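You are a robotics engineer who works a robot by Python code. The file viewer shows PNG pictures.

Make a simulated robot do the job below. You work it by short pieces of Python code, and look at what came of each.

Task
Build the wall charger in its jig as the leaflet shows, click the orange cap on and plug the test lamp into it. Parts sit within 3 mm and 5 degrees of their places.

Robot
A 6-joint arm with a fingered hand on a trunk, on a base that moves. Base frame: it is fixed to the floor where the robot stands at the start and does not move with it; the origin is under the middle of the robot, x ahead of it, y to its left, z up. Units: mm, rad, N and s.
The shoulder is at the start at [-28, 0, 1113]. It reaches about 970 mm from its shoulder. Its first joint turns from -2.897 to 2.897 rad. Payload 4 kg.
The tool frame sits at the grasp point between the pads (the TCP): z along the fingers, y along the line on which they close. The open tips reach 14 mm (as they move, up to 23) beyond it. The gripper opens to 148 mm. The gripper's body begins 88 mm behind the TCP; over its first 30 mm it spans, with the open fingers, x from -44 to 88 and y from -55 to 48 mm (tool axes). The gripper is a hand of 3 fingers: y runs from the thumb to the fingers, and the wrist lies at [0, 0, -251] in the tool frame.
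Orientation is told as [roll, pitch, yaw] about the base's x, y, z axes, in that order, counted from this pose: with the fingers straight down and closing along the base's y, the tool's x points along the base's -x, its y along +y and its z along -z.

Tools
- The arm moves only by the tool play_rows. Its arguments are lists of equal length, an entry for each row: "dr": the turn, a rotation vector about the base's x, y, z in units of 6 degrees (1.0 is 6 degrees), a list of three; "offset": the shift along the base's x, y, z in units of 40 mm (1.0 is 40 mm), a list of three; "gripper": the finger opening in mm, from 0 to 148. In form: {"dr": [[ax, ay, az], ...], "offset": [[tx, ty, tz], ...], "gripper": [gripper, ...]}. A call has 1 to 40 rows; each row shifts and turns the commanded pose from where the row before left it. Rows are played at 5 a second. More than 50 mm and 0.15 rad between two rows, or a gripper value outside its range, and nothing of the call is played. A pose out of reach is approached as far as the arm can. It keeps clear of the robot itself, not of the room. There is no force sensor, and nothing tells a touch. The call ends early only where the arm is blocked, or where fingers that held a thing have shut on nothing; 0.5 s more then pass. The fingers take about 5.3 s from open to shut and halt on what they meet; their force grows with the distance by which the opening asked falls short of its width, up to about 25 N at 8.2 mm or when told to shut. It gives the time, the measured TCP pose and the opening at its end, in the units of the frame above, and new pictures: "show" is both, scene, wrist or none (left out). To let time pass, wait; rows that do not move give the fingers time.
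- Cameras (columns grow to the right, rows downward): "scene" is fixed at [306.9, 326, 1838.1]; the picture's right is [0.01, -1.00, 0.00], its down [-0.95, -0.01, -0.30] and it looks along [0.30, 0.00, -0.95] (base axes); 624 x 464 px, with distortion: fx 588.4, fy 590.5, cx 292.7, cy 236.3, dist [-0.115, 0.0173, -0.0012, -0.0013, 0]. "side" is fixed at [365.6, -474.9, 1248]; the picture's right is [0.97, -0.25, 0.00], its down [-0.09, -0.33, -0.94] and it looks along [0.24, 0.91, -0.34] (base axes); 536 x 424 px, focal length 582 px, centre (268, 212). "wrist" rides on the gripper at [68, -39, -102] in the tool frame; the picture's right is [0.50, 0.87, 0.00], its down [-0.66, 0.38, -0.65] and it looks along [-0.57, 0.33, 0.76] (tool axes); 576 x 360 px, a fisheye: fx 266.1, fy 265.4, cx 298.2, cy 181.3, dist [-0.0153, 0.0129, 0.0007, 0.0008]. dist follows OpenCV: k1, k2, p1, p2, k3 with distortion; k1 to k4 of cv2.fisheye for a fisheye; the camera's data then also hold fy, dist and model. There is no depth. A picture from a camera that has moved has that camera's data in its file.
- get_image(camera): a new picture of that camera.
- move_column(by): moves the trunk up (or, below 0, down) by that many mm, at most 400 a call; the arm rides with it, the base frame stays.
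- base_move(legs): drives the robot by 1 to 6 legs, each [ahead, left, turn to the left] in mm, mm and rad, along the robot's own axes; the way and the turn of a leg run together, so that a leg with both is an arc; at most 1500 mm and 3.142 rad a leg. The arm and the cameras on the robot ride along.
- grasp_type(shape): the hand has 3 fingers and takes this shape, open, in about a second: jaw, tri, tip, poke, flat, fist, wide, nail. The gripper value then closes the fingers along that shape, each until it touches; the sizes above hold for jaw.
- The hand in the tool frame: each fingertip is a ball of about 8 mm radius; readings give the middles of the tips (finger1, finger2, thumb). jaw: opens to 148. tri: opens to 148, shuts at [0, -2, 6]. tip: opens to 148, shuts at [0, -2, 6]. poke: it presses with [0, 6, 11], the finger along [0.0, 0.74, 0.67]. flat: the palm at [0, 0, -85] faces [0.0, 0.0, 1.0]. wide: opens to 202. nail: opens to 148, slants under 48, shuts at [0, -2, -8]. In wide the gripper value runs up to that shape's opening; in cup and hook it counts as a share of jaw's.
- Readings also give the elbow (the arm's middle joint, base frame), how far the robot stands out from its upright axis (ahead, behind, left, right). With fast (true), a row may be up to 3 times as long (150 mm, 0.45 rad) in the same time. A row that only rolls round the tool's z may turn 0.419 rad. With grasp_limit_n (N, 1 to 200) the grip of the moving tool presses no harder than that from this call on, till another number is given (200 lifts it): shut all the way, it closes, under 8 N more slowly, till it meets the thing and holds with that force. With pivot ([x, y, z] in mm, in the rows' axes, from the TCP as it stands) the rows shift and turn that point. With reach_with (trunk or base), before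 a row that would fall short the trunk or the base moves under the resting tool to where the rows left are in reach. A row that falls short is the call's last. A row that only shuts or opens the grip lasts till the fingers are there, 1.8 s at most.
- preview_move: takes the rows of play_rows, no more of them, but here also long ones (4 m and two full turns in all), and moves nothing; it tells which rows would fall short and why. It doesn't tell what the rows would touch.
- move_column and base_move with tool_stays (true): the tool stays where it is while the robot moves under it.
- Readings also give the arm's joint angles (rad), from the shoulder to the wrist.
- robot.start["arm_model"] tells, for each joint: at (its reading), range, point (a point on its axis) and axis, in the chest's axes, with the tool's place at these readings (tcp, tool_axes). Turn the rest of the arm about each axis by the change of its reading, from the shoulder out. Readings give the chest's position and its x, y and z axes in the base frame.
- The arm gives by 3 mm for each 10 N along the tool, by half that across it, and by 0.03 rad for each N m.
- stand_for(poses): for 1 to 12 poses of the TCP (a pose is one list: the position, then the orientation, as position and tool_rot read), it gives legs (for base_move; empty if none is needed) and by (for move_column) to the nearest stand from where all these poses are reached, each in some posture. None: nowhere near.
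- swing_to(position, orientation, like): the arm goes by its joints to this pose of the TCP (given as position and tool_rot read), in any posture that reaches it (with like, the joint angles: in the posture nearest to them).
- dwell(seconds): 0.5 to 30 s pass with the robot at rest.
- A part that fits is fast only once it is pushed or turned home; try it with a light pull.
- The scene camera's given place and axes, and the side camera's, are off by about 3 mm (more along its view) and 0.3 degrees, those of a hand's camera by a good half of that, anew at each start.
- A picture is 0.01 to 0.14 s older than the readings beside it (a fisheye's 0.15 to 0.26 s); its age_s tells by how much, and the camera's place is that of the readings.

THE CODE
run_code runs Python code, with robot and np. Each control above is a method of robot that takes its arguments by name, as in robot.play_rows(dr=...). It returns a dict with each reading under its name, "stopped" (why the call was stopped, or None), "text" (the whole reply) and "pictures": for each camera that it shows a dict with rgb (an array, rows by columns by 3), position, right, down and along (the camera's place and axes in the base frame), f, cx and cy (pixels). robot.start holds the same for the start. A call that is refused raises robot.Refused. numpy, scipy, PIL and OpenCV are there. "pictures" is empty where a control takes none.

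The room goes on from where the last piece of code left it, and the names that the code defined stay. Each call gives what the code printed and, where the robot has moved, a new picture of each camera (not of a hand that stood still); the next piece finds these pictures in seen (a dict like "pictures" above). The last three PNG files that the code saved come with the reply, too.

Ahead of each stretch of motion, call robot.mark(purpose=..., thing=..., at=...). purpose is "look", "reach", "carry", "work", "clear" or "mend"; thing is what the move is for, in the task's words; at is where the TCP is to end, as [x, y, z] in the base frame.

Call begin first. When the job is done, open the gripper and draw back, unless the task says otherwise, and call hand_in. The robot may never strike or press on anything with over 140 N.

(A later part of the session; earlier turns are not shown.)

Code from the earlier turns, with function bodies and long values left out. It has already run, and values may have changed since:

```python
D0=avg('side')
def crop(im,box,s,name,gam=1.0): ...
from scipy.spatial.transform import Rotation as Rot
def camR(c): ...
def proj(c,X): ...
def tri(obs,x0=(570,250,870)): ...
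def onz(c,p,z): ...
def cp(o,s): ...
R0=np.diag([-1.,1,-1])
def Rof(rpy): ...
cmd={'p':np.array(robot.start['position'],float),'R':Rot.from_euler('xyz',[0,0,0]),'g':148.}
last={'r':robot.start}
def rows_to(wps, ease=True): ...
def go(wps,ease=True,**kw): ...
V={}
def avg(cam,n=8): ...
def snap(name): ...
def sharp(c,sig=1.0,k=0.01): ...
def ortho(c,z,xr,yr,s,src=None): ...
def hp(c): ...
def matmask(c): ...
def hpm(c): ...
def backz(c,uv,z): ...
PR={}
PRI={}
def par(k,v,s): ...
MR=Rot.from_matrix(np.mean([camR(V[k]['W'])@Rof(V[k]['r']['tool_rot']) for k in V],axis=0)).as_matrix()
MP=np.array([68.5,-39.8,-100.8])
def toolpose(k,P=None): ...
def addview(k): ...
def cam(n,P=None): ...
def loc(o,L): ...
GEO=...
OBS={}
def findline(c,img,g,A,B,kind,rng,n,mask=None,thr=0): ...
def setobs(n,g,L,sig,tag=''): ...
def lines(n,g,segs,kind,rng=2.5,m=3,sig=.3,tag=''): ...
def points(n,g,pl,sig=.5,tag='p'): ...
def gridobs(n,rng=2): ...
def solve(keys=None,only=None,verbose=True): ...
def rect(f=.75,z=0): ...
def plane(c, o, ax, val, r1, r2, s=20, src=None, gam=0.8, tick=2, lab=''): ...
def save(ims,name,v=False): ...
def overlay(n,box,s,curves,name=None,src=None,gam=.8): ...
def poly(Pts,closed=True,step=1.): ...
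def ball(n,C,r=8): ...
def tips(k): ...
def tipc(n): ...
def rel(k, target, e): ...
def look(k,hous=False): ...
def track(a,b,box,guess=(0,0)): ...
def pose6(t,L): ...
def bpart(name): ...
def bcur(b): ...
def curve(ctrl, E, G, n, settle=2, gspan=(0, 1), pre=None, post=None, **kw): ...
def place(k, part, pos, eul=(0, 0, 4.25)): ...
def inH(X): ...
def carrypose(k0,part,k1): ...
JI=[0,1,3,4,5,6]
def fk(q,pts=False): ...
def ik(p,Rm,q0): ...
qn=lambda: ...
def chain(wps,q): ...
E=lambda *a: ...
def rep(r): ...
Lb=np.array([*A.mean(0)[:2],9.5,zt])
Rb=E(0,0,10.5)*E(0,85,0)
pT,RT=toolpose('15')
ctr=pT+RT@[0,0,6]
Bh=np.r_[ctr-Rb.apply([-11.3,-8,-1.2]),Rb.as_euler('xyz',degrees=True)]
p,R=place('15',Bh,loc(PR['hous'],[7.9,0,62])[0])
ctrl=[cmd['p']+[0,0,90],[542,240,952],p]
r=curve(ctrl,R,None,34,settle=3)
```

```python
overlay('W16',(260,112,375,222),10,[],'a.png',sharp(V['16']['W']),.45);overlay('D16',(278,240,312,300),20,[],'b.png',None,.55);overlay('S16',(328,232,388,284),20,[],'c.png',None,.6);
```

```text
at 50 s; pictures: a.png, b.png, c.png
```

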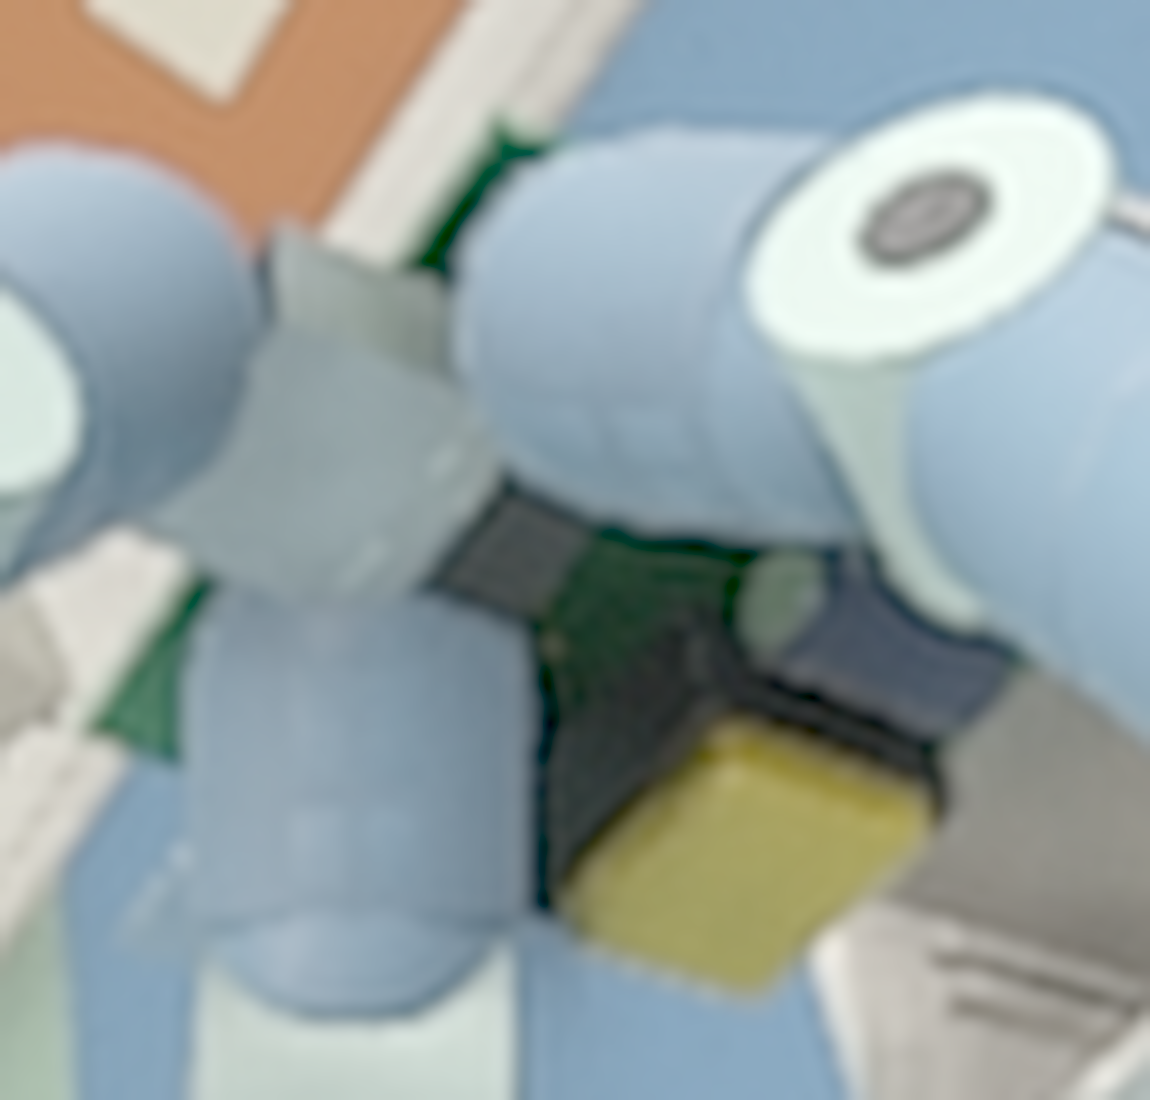

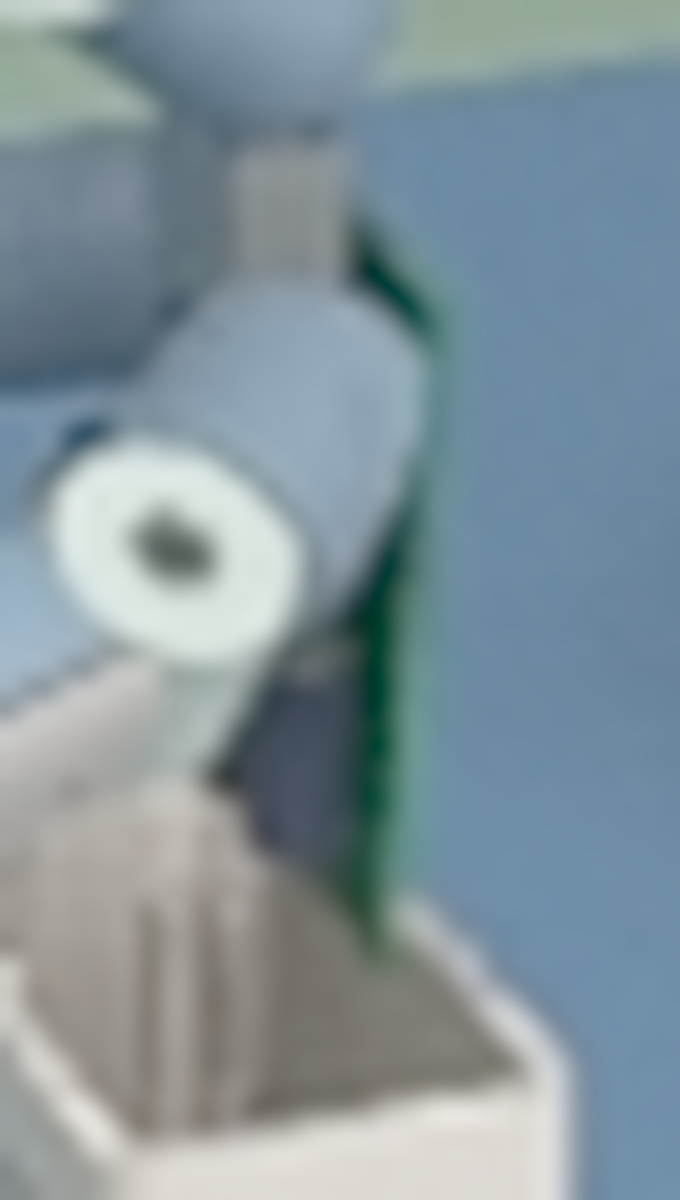

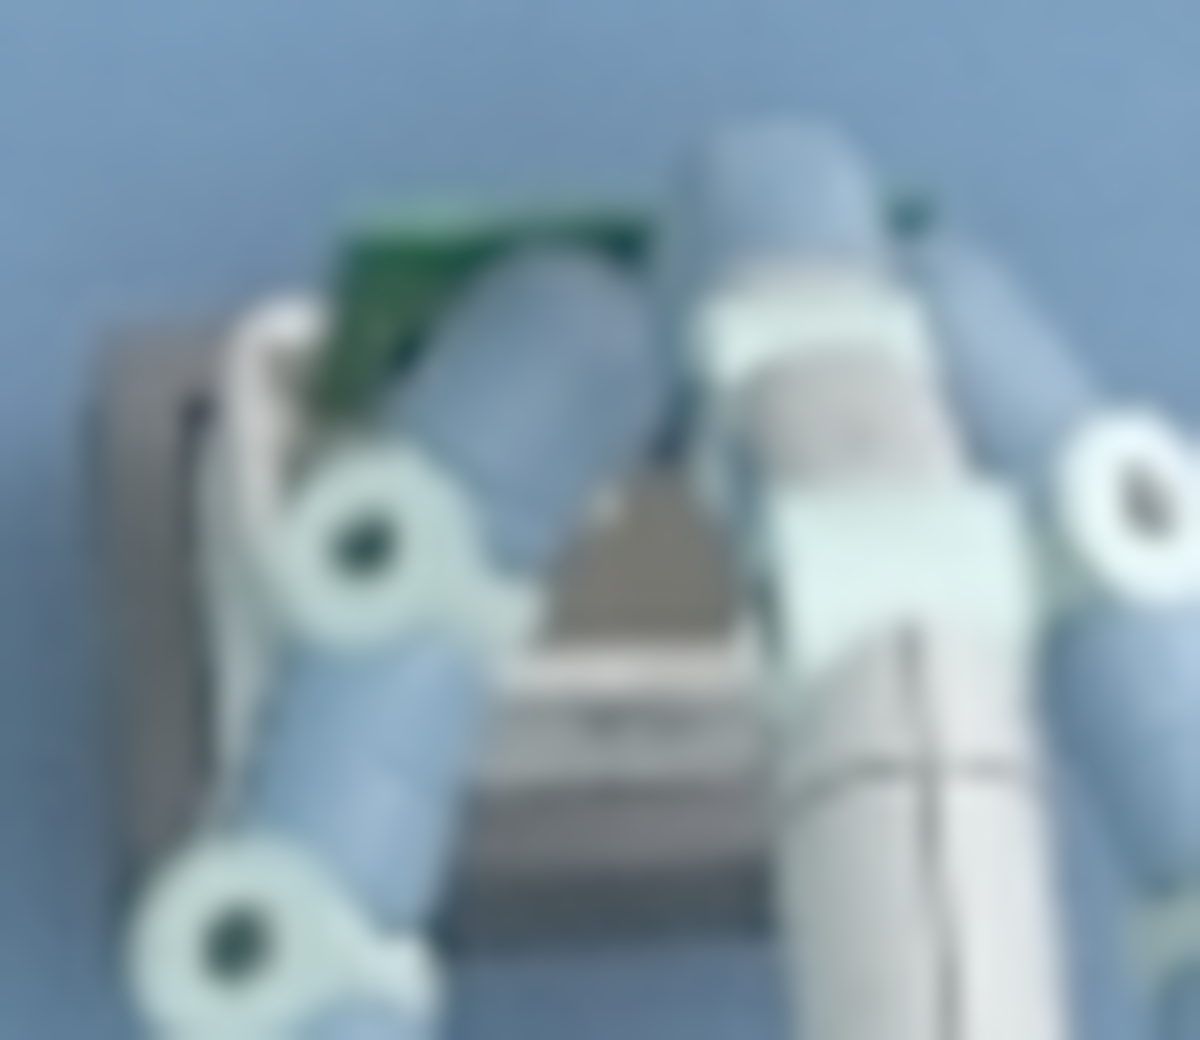

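```python
# housing again, only from pictures taken after the mishap
for k in list(OBS):
    if k[1]=='hous' and int(k[0][1:])<7: del OBS[k]
lines('D7','hous',rect(),'+',2);lines('D11','hous',rect(),'+',2)
lines('W8','hous',[((-1,-.75,0),(-1,.75,0)),((-.7,1,0),(.6,1,0)),((1,.75,0),(1,.2,0)),((-.75,-1,0),(-.1,-1,0))],'+',3)
lines('W9','hous',[((-1,-.2,0),(-1,.75,0)),((1,.8,0),(1,.3,0))],'+',3)
solve(['hous'],lambda o:o[1]=='hous')
lines('W16','hous',[((-1,.85,0),(-1,-.1,0)),((-.8,1,0),(.7,1,0))],'+',2,sig=.25)
lines('W16','cap',rect(.7),'e',2,sig=.3)
solve(['T16'],lambda o:o[0]=='W16')
par('yel',[-43.3,17.7,-27.5,-1.3],2)
def bpart2(name):
    bpart(name)
    GEO[name+'y']=lambda P,U:pose6(P[name],np.c_[U[:,0],P['yel'][3]+U[:,1]*(P['yel'][1]-P['yel'][3]),P['yel'][0]+U[:,2]*(P['yel'][2]-P['yel'][0])])
YL=[((-12.4,.2,0),(-12.4,.85,0)),((-12.4,1,.15),(-12.4,1,.8)),((-9.8,.15,1),(-9.8,.85,1)),((-9.8,0,.2),(-9.8,0,.8))]
par('BL',np.r_[loc(Lb,[0,0,.8])[0],0,90,9.5],.01);bpart2('BL')
for n in('W11','W12'): lines(n,'BLy',YL,'e',2.5,2)
solve(['yel'],lambda o:o[1]=='BLy')
par('B16',np.r_[loc(PR['hous'],[7.9,0,60])[0],0,4,4.25],5);bpart2('B16')
w=cp((260,112),10);d=cp((278,240),20);s=cp((328,232),20)
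points('W16','B16e',[((-.8,1,0),w(84,735)),((.8,-1,0),w(497,110))],.4);points('W16','B16c',[((0,0,0),w(781,604))],.4)
points('W16','B16y',[((-12.4,1,0),w(757,1008))],.7)
points('D16','B16e',[((0,-1,0),d(450,310)),((0,-1,-1),d(392,972))],.4)
setobs('D16','B16e',[(np.array([0,-1,-t]),np.array(d(*p)),np.array([1,.08])) for t,p in [(.45,(421,620)),(.75,(407,800))]],.25,'l')
points('S16','B16e',[((0,1,0),s(340,222)),((0,-1,0),s(937,188))],.35)
solve(['B16'],lambda o:o[1][:3]=='B16',False)
lines('W16','B16y',YL,'e',2.5,2)
solve(['B16'],lambda o:o[1][:3]=='B16')
C4=np.array([[0,1,0],[0,-1,0],[0,1,-1],[0,-1,-1.]])
print(inH(GEO['B16e'](PR,C4)))
hc=[(poly(GEO['hous'](PR,np.array([[1,1,0],[1,-1,0],[-1,-1,0],[-1,1,0.]]))),(255,0,255))]
save([overlay('W16',(260,112,400,250),6,bcur('B16')+hc,None,sharp(V['16']['W']),.5),overlay('D16',(268,240,312,300),14,bcur('B16')+hc,None,None,.6)],'a.png')
```

```text
hous [579.63 218.34   4.27 874.04  16.32  26.45] +- [0.06 0.06 0.27 0.11 0.05 0.06]
{'W7/hous/+': (6, 0.29), 'W8/hous/+': (11, 0.15), 'W9/hous/+': (6, 0.25), 'D7/hous/+': (12, 0.16), 'D11/hous/+': (12, 0.23)}
T16 [570.2  210.27 933.81 -81.95  -0.88  94.23] +- [0.09 0.12 0.09 0.04 0.05 0.03]
{'W16/grid/': (121, 0.24), 'W16/hous/+': (6, 0.31), 'W16/cap/e': (11, 0.32)}
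yel [-42.8   17.48 -27.5   -0.1 ] +- [0.12 0.13 2.   0.21]
{'W11/BLy/e': (5, 0.09), 'W12/BLy/e': (4, 0.14)}
B16 [586.46 218.17 933.15  -0.26   1.87   2.41] +- [0.3  0.23 0.2  0.29 0.44 0.38]
{'W16/B16e/p': (4, 0.2), 'W16/B16c/p': (2, 1.33), 'W16/B16y/p': (2, 0.62), 'D16/B16e/p': (4, 0.54), 'D16/B16e/l': (2, 0.31), 'S16/B16e/p': (4, 0.4), 'W16/B16y/e': (8, 0.83)}
[[  7.57  23.33  59.  ]
 [  6.02 -24.67  59.22]
 [  5.94  23.15   9.28]
 [  4.39 -24.84   9.5 ]]
at 50 s; pictures: a.png
```

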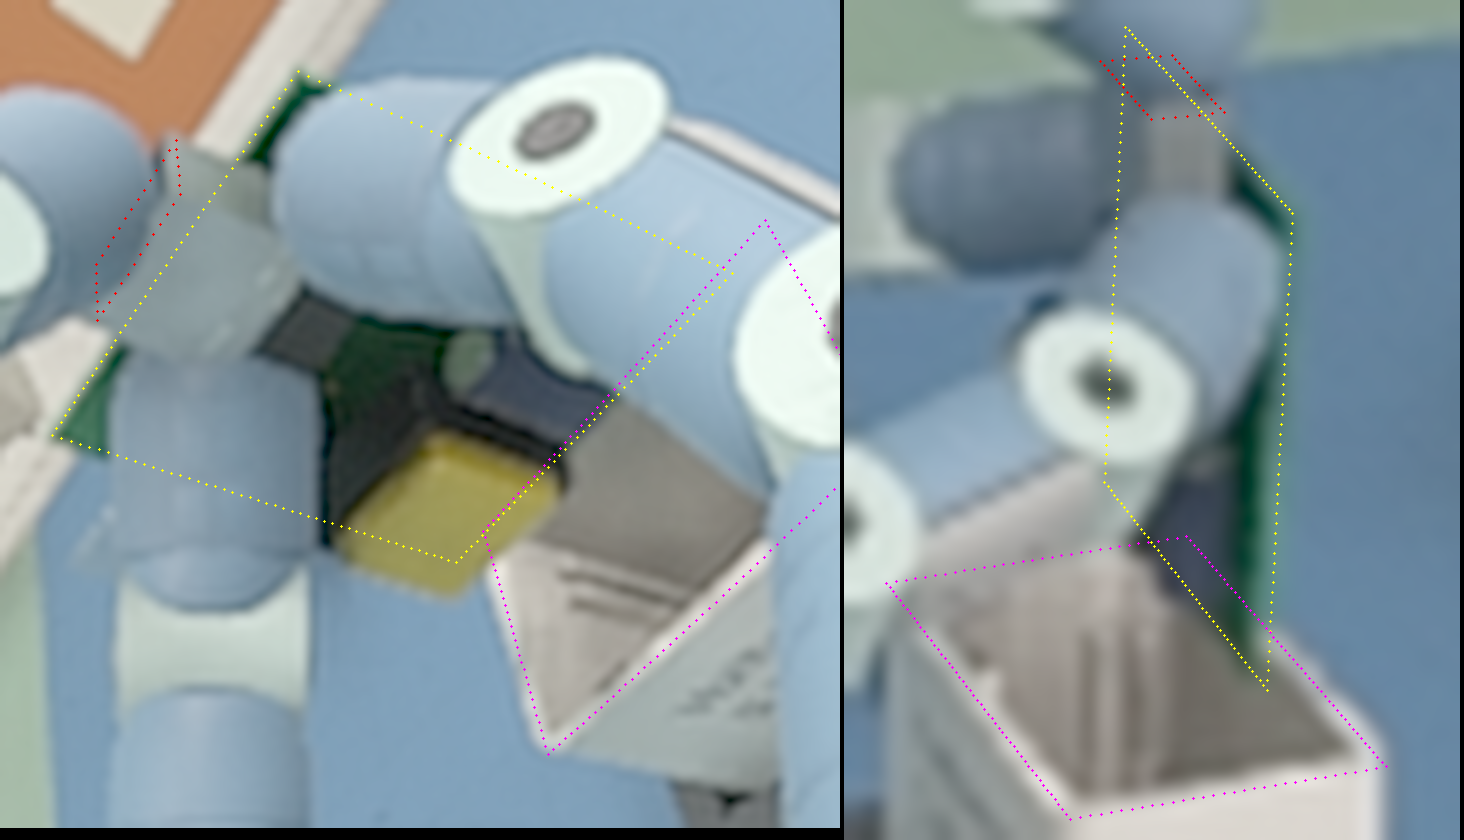

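```python
import time
ks=[k for k in V if k not in('6','15')]
MPs=np.array([Rof(V[k]['r']['tool_rot']).T@(V[k]['W']['position']-V[k]['r']['position']) for k in ks]);print(MPs.mean(0),MPs.std(0))
MPf=np.array([Rof(V[k]['r']['tool_rot']).T@(V[k]['W']['position']-fk(np.array(V[k]['r']['joint angles'])[JI])[0]) for k in ks]);print(MPf.mean(0),MPf.std(0))
new=(MPs.mean(0)+MPf.mean(0))/2;PR['M'][:3]+=MP-new;MP=new
def addview(k,keep=False):
    r=V[k]['r'];c=V[k]['W'];Rt=camR(c).T@MR;pt=c['position']-Rt@MP;pf=fk(np.array(r['joint angles'])[JI])[0]
    e1=Rot.from_matrix(Rt@R0).as_euler('xyz',degrees=True); e2=np.degrees(r['tool_rot'])
    v=np.r_[(pt+r['position']+pf)/3,(e1+e2)/2]
    if keep: PRI['T'+k][0][:]=v
    else: par('T'+k,v,[.8,.8,.8,.15,.15,.15])
for k in V: addview(k,True)
PRI['grid'][1][3:5]=0.01
for n in ['S0','D0','W0','W1','W2']: lines(n,'hous',rect(),'+',2)
print('housing moved?',track(D0,V['11']['D'],(272,284,308,312)),track(D0,V['7']['D'],(272,284,308,312)))
t0=time.time()
solve([k for k in PR if k not in('board','sock','B16','BL','yel')],lambda o:o[1][:3] not in('B16','BLy'),verbose=False)
print(time.time()-t0)
for k in PR: print(k,PR[k],(PR[k]-PRI[k][0])[:3] if k[0]=='T' else '')
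```

```text
[  67.52  -38.91 -101.01] [1.39 1.35 1.05]
[  67.53  -38.63 -101.76] [1.   1.56 0.87]
housing moved? [0.17 0.04 1.04] [0.03 0.04 1.02]
10.257394552230835
S [ 2.71 -1.61  4.04 -0.1  -0.14  0.04] 
D [ 0.88 -2.88  0.57 -0.05 -0.04 -0.02] 
M [ 2.2   0.73 -0.76  0.02 -0.21 -0.12] 
Wi [0.   0.37 0.55] 
grid [ -2.02  -0.13   4.27  19.99  20.01 810.35] 
hous [580.06 218.1    4.12 874.45  16.26  26.39] 
jig [579.97 218.22   4.34 844.1   25.54  35.67] 
cap [600.31  78.78   4.24 834.64  17.5   27.57] 
plate [689.8  367.67   4.22 860.43  20.54] 
board [588.6  359.99   4.44 860.6   23.78] 
sock [-7.87 -8.53  7.01  3.65  7.43] 
T0 [ 387.97  142.02 1119.29   -0.01    0.08   -0.03] [-0.8  -0.23  1.93]
T1 [571.31 197.84 936.27   0.16   0.14 -87.09] [-0.01 -0.47  1.27]
T2 [586.44 351.86 891.48  -0.02  -0.15 -88.14] [-0.31 -0.35 -0.28]
T3 [586.69 356.67 864.38  -0.16  -0.14 -85.79] [-0.14 -0.18  1.09]
T4 [588.17 357.2  862.88  -0.1   -0.09 -85.67] [-0.1  -0.37 -0.86]
T5 [589.5  356.79 897.18   0.02  -0.08 -85.67] [ 0.61 -0.64 -1.26]
T6 [588.91 357.38 898.79  -0.02  -0.08 -85.69] [ 0.1  -0.03  0.51]
bg [ 24.08  49.86  -8.    -8.54   7.43   3.65   7.42  -4.61  -6.98 -28.73] 
B0 [588.82 360.35 860.74  -0.13  -0.56   4.43] 
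B6 [588.99 360.83 897.59  -0.84  -3.54   5.06] 
T7 [588.14 228.64 944.17  -2.54   1.01 -86.15] [0.47 0.78 0.63]
T8 [533.65 266.59 903.61  -0.38  -0.81 125.52] [-0.21 -0.57  0.7 ]
T9 [533.77 266.31 902.31   0.03  -1.26  98.02] [ 0.04 -0.05  0.  ]
T10 [532.94 270.03 827.42  -0.21  -0.17  97.85] [-0.12 -0.2  -0.61]
T11 [526.72 272.56 845.16  -0.16   0.32  97.83] [ 0.01 -0.25 -0.06]
T12 [527.06 269.84 827.92   2.77  -0.28  99.4 ] [ 0.2   0.35 -0.39]
T13 [527.07 268.97 828.07   3.24  -0.2   99.4 ] [ 0.54  0.04 -0.35]
T14 [527.5  269.03 839.88   3.21  -0.18  99.4 ] [-0.28  0.38 -0.56]
T15 [527.64 269.04 839.85   3.22  -0.19  99.4 ] [-0.17  0.42 -0.6 ]
T16 [571.31 209.59 934.83 -81.93  -0.95  94.27] [-0.16 -0.12 -0.14]
yel [-42.8   17.48 -27.5   -0.1 ] 
BL [526.32 277.78 811.13   0.    90.     9.5 ] 
B16 [586.46 218.17 933.15  -0.26   1.87   2.41]
at 50 s; pictures: none, as the robot has not moved
```

```python
zt=PR['grid'][5]
par('BL',np.r_[527,277.5,zt+.8,0,90,9.5],[3,3,.05,.01,.01,3])
w=cp((200,40),6);d=cp((175,240),9)
points('W11','BLe',[((-.8,1,0),w(440,762)),((.3,-1,0),w(665,398))],.4);points('D11','BLe',[((0,-1,0),d(660,716)),((0.3,-1,-1),d(368,782)),((-.3,1,-1),d(272,640))],.4)
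w=cp((200,60),6);points('W12','BLe',[((-.8,1,0),w(394,752)),((.8,-1,0),w(652,378))],.4);points('W12','BLc',[((0,0,0),w(815,676))],.4)
solve(['BL','bg','B0','B6','yel'],lambda o:o[1][:2] in('BL','B0','B6'),False)
for n in('W11','W12'): lines(n,'BLy',YL,'e',3.5,2)
solve(['BL','bg','B0','B6','yel','B16'],lambda o:o[1][0]=='B',False)
lines('W16','B16y',YL,'e',3,2)
solve(['BL','bg','B0','B6','yel','B16'],lambda o:o[1][0]=='B')
print(inH(GEO['B16e'](PR,C4)))
```

```text
BL [526.5  277.94 811.16   0.    90.     8.69] +- [0.12 0.13 0.05 0.01 0.01 0.25]
bg [ 24.1   49.72  -8.02  -8.51   7.47   3.65   7.42  -4.63  -6.94 -28.65] +- [0.08 0.34 0.14 0.22 0.33 0.03 0.04 0.16 0.14 0.19]
B0 [588.84 360.32 860.7   -0.12  -0.56   4.44] +- [0.13 0.16 0.26 0.23 0.36 0.25]
B6 [589.01 360.8  897.54  -0.82  -3.52   5.07] +- [0.14 0.18 0.28 0.24 0.26 0.24]
yel [-43.09  16.86 -29.54  -0.3 ] +- [0.17 0.21 0.17 0.22]
B16 [587.18 217.9  933.83   0.29   2.36   2.59] +- [0.31 0.25 0.2  0.35 0.48 0.43]
{'W2/B0e/p': (4, 0.35), 'W3/B0e/p': (4, 0.33), 'W3/B0c/p': (2, 0.02), 'S0/B0e/p': (4, 0.15), 'D0/B0e/p': (2, 0.18), 'W0/B0e/p': (4, 0.16), 'D0/B0c/p': (2, 0.22), 'D0/B0s/p': (2, 0.08), 'W2/B0s/+': (12, 0.11), 'W3/B0s/+': (12, 0.12), 'W6/B6e/p': (6, 0.1), 'W6/B6c/p': (2, 0.03), 'D6/B6e/p': (2, 0.14), 'D6/B6s/p': (2, 0.01), 'D6/B6c/p': (2, 0.17), 'D6/B6e/l': (3, 0.09), 'W6/B6s/+': (12, 0.1), 'W11/BLy/e': (8, 0.33), 'W12/BLy/e': (6, 0.75), 'W16/B16e/p': (4, 0.24), 'W16/B16c/p': (2, 1.06), 'W16/B16y/p': (2, 0.66), 'D16/B16e/p': (4, 0.37), 'D16/B16e/l': (2, 0.26), 'S16/B16e/p': (4, 0.36), 'W16/B16y/e': (8, 0.77), 'W11/BLe/p': (4, 0.32), 'D11/BLe/p': (6, 0.22), 'W12/BLe/p': (4, 0.46), 'W12/BLc/p': (2, 0.59)}
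[[  7.74  23.38  59.5 ]
 [  6.44 -24.8   59.25]
 [  5.7   23.69   9.82]
 [  4.4  -24.49   9.57]]
at 50 s; pictures: none, as the robot has not moved
```

```python
p,R=place('16','B16',loc(PR['hous'],[7.9,0,49.8+1.5])[0]);print(p,R.as_euler('xyz',degrees=True))
r=curve([p+[0,0,4],p],R,None,6,settle=3)
look('17')
def refit_board(k0,k):
    b0='B'+k0;b='B'+k
    lines('W'+k,'cap',rect(.7),'e',2,sig=.3);solve(['T'+k],lambda o:o[0]=='W'+k and o[1][0]!='B',False)
    par(b,carrypose(k0,b0,k),[1,1,1,2,2,2]);bpart2(b);print(PR[b]);print(inH(GEO[b+'e'](PR,C4)))
    print('in hand',track(V[k0]['W'],V[k]['W'],(318,178,345,200)),track(V[k0]['W'],V[k]['W'],(285,145,320,175)))
refit_board('16','17')
overlay('W17',(260,112,385,232),9,[],'a.png',sharp(V['17']['W']),.45);overlay('D17',(278,245,312,305),20,[],'b.png',None,.55);overlay('S17',(328,232,388,284),20,[],'c.png',None,.6);
```

```text
[572.57 209.77 926.91] [-84.09  -0.53  96.23]
t 51.6 stopped None pos [571.4, 210.0, 926.4] cmd [572.57 209.77 926.91] rot [-84.05  -0.8   96.2 ] gap 13.2 tips [[13.8, 8.0, 5.3], [-11.9, 7.1, 5.9], [-0.7, -12.9, 6.4]] q [-0.459, 0.84, 0.0, 2.091, -2.787, 1.412, -0.075]
T17 [571.55 210.3  925.89 -84.03  -0.72  96.05] +- [0.1  0.12 0.12 0.05 0.05 0.03]
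{'W17/grid/': (118, 0.23)}
fit-cmd [-1.02  0.53 -1.02  0.06 -0.18 -0.18]
[587.16 219.14 925.46   0.1    0.25   4.32]
[[  7.08  24.62  51.05]
 [  7.24 -23.58  50.96]
 [  6.86  24.71   1.32]
 [  7.02 -23.49   1.24]]
in hand [ 0.8  -0.36  1.11] [ 1.57 -0.06  1.05]
at 52 s; pictures: scene, wrist, side, a.png, b.png, c.png
```

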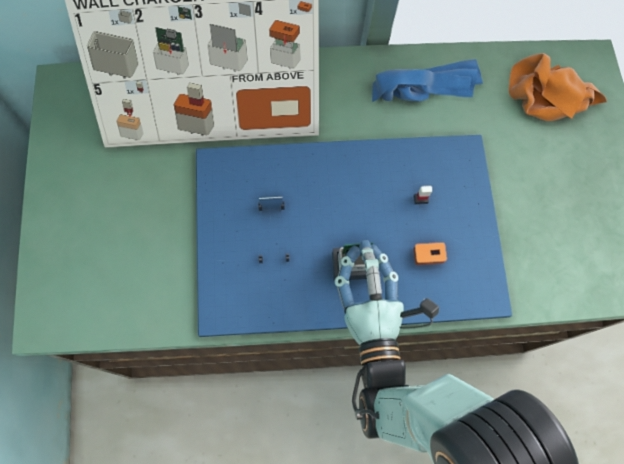

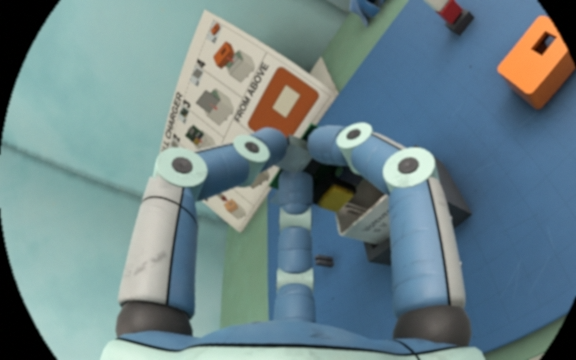

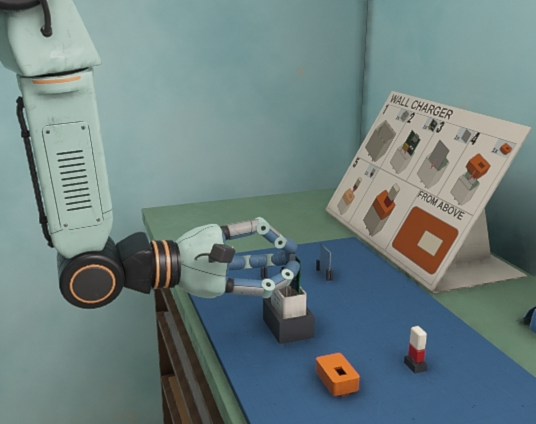

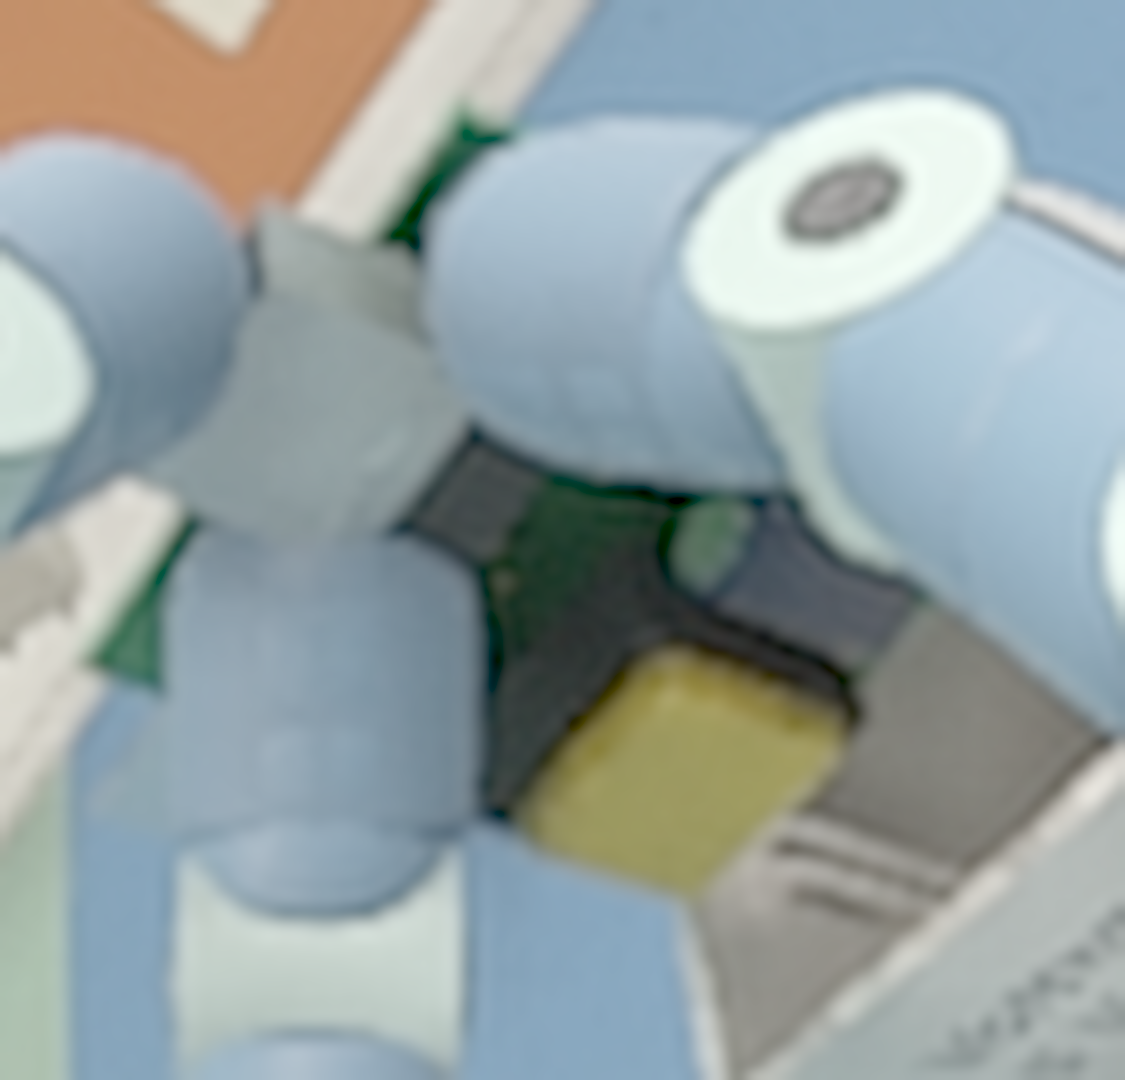

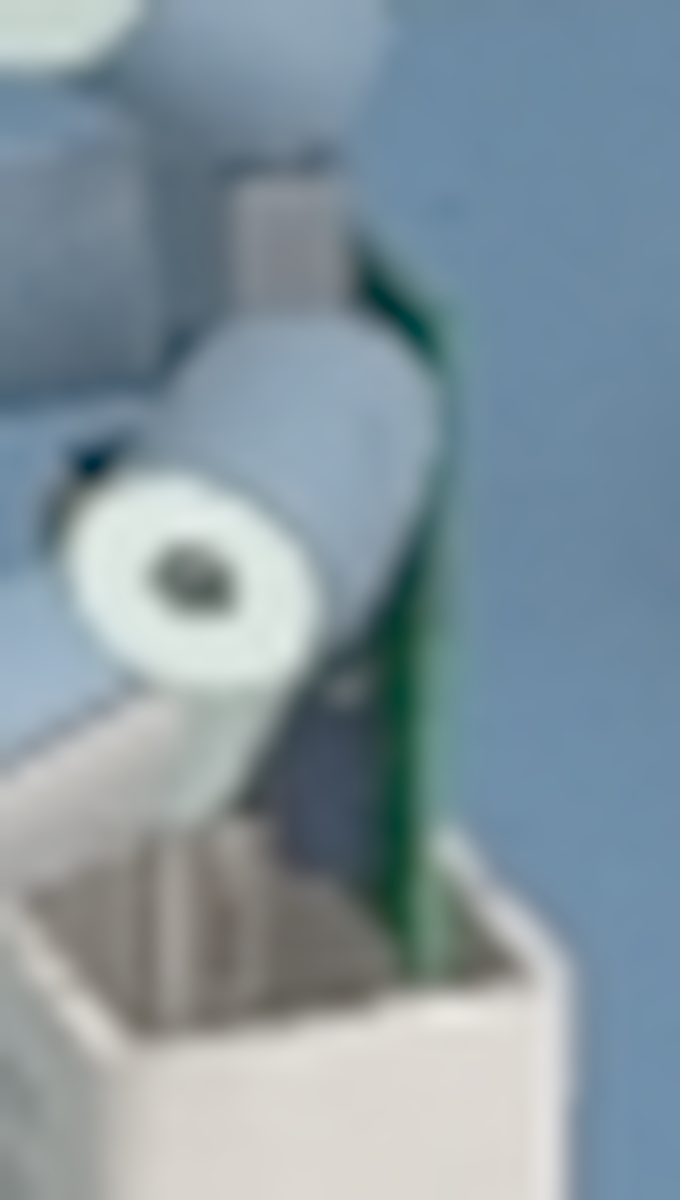

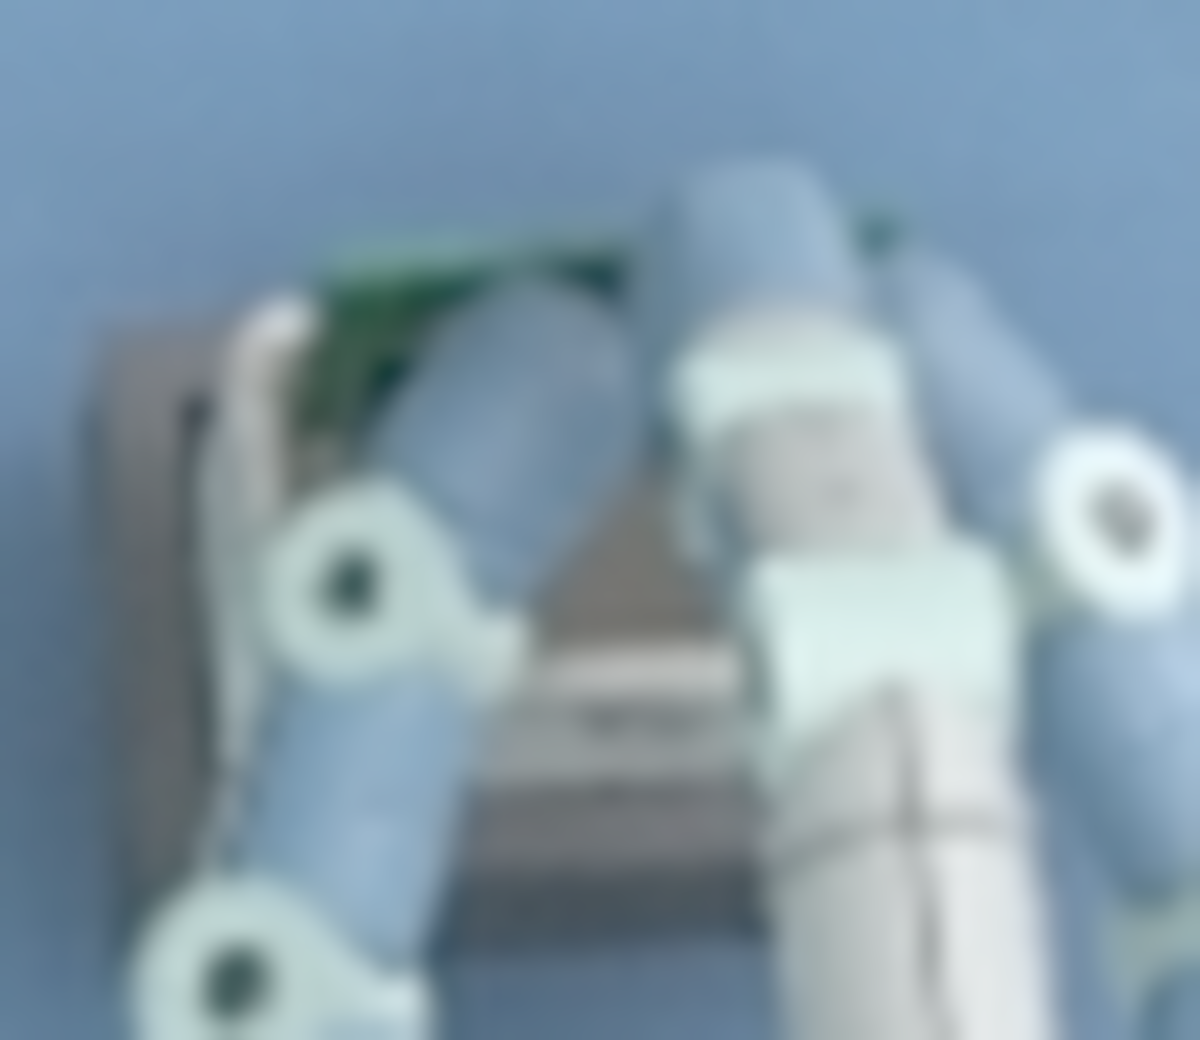

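```python
lines('W17','hous',[((-1,.85,0),(-1,-.1,0)),((-.8,1,0),(.7,1,0))],'+',2,sig=.25)
solve(['T17'],lambda o:o[0]=='W17')
w=cp((260,112),9);d=cp((278,245),20);s=cp((328,232),20)
points('W17','B17e',[((-.8,1,0),w(88,667)),((.8,-1,0),w(462,98))],.4);points('W17','B17c',[((0,0,0),w(710,543))],.8)
points('D17','B17e',[((0,-1,0),d(455,328))],.4)
setobs('D17','B17e',[(np.array([0,-1,-t]),np.array(d(*p)),np.array([1,.04])) for t,p in [(.5,(441,660)),(.92,(431,930))]],.2,'l')
points('S17','B17e',[((0,1,0),s(315,272)),((0,-1,0),s(903,213))],.35)
solve(['B17'],lambda o:o[1][:3]=='B17',False)
lines('W17','B17y',YL[:2],'e',2.5,2)
solve(['B17'],lambda o:o[1][:3]=='B17')
print(inH(GEO['B17e'](PR,C4)))
def ycur(b): return [(poly(GEO[b+'y'](PR,np.array(l,float)),False),(255,0,0)) for l in YL]+[(GEO[b+'c'](PR,np.zeros((1,3))),(255,0,0))]
sl=[(poly(loc(PR['hous'],[[7.9,25,0],[7.9,25,-30]]),False),(0,255,255)),(poly(loc(PR['hous'],[[7.9,-24,0],[7.9,-24,-30]]),False),(0,255,255))]
hc=[(poly(GEO['hous'](PR,np.array([[1,1,0],[1,-1,0],[-1,-1,0],[-1,1,0.]]))),(255,0,255))]
save([overlay('W17',(260,112,400,250),7,bcur('B17')+hc+ycur('B17')+sl,None,sharp(V['17']['W']),.5),overlay('W11',(270,100,360,205),7,bcur('BL')+ycur('BL'),None,sharp(V['11']['W']),.5)],'a.png')
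save([overlay('D17',(268,245,312,305),16,bcur('B17')+hc+sl,None,None,.6),overlay('S17',(332,236,380,276),16,bcur('B17')+hc,None,None,.6)],'b.png')
```

```text
T17 [571.45 210.38 925.73 -84.09  -0.68  96.05] +- [0.08 0.11 0.09 0.04 0.04 0.03]
{'W17/grid/': (118, 0.24), 'W17/cap/e': (9, 0.27), 'W17/hous/+': (5, 0.24)}
B17 [587.24 219.18 924.33   0.24   0.55   5.25] +- [0.28 0.24 0.19 0.3  0.43 0.38]
{'W17/B17e/p': (4, 0.25), 'W17/B17c/p': (2, 0.72), 'D17/B17e/p': (2, 0.06), 'D17/B17e/l': (2, 0.09), 'S17/B17e/p': (4, 0.35), 'W17/B17y/e': (4, 0.53)}
[[  6.77  24.66  49.98]
 [  7.72 -23.54  49.78]
 [  6.29  24.85   0.26]
 [  7.23 -23.34   0.06]]
at 52 s; pictures: a.png, b.png
```

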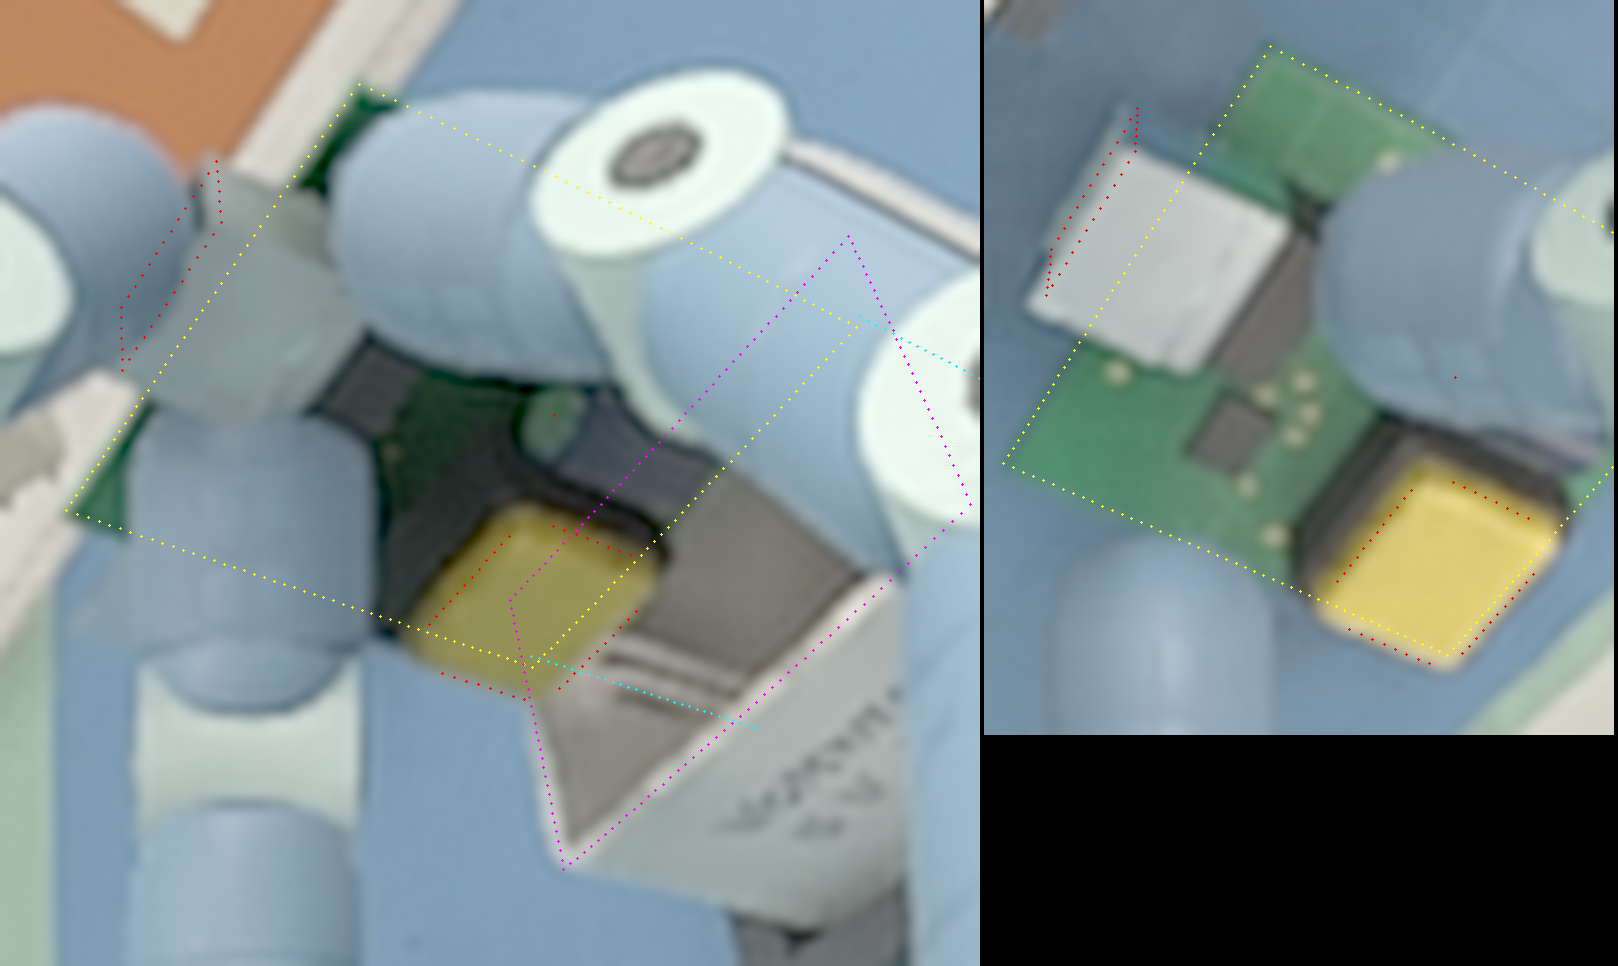

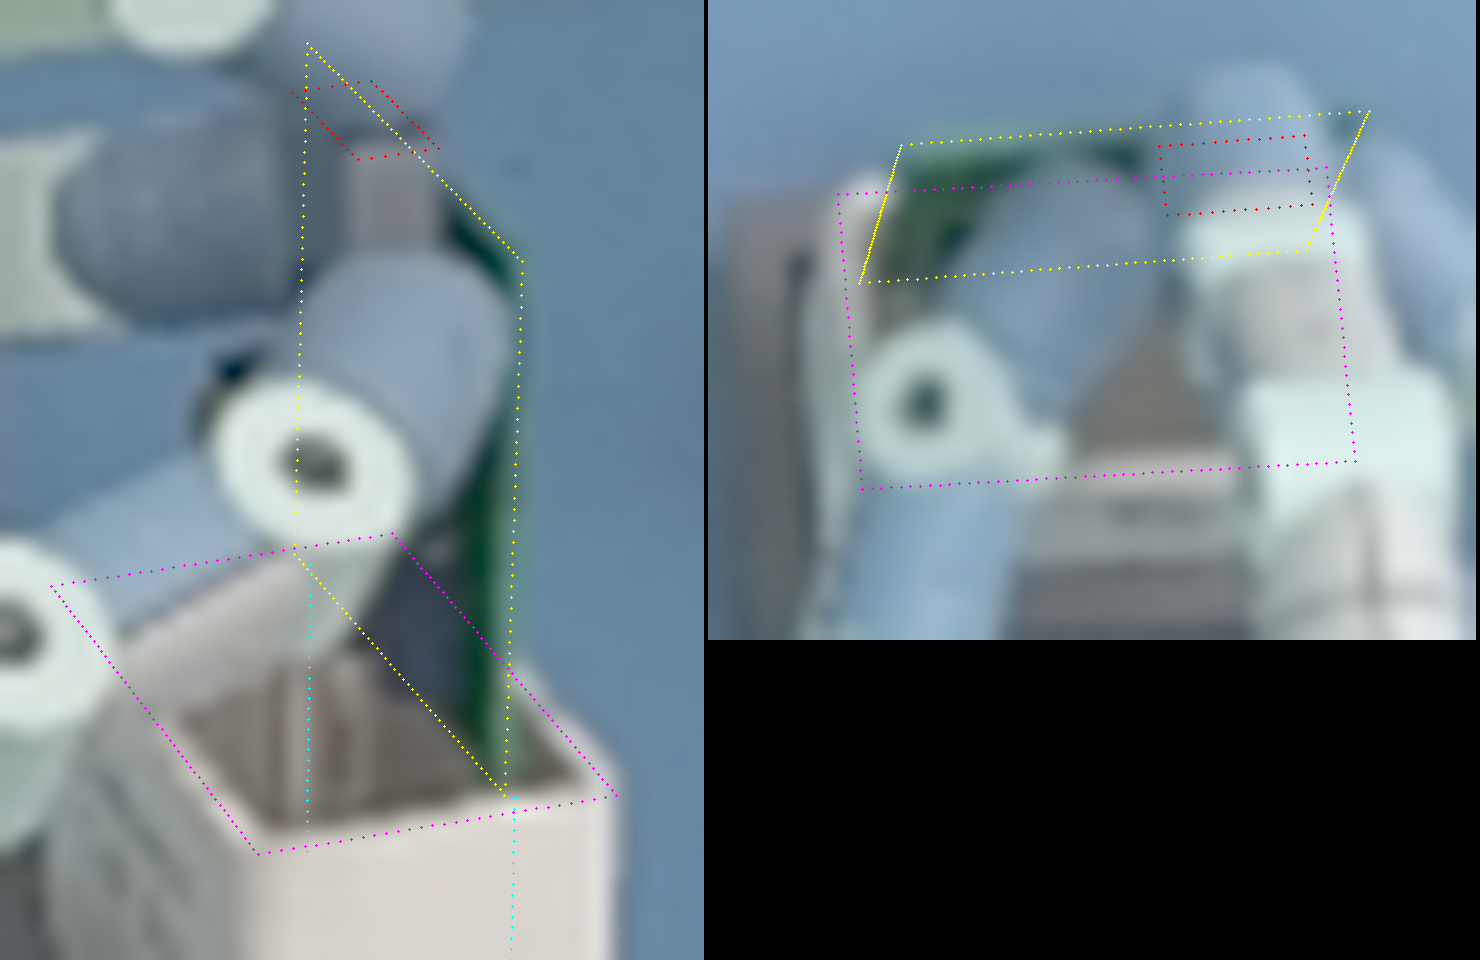

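```python
t=PR['B17'].copy();t[5]=4.8;t[4]=.4;t[3]=.1
p,R=place('17',t,loc(PR['hous'],[7.9,0,49.8-5.5])[0]);print(p,R.as_euler('xyz',degrees=True))
r=curve([p+[0,0,6.5],p+[0,0,4],p],R,None,6,settle=3)
look('18');refit_board('17','18')
overlay('W18',(260,112,385,232),9,[],'a.png',sharp(V['18']['W']),.45);overlay('D18',(278,245,312,305),20,[],'b.png',None,.55);overlay('S18',(328,232,388,284),20,[],'c.png',None,.6);
```

```text
[573.17 209.41 921.23] [-84.49  -0.42  95.68]
t 53.5 stopped None pos [572.8, 208.8, 920.9] cmd [573.17 209.41 921.23] rot [-84.68  -0.11  95.63] gap 12.9 tips [[12.0, 7.8, 5.1], [-13.3, 9.0, 6.0], [-0.3, -14.1, 6.3]] q [-0.459, 0.86, 0.0, 2.077, -2.777, 1.429, -0.082]
T18 [572.3  208.93 920.26 -84.47  -0.16  95.56] +- [0.09 0.11 0.11 0.05 0.05 0.03]
{'W18/grid/': (117, 0.22)}
fit-cmd [-0.87 -0.48 -0.97  0.02  0.26 -0.13]
[588.16 217.61 918.87  -0.27   0.15   4.75]
[[  7.78  23.02  44.3 ]
 [  8.31 -25.18  44.53]
 [  7.66  22.78  -5.43]
 [  8.19 -25.41  -5.2 ]]
in hand [-1.26  0.17  1.09] [-0.47  0.02  1.  ]
at 54 s; pictures: scene, wrist, side, a.png, b.png, c.png
```

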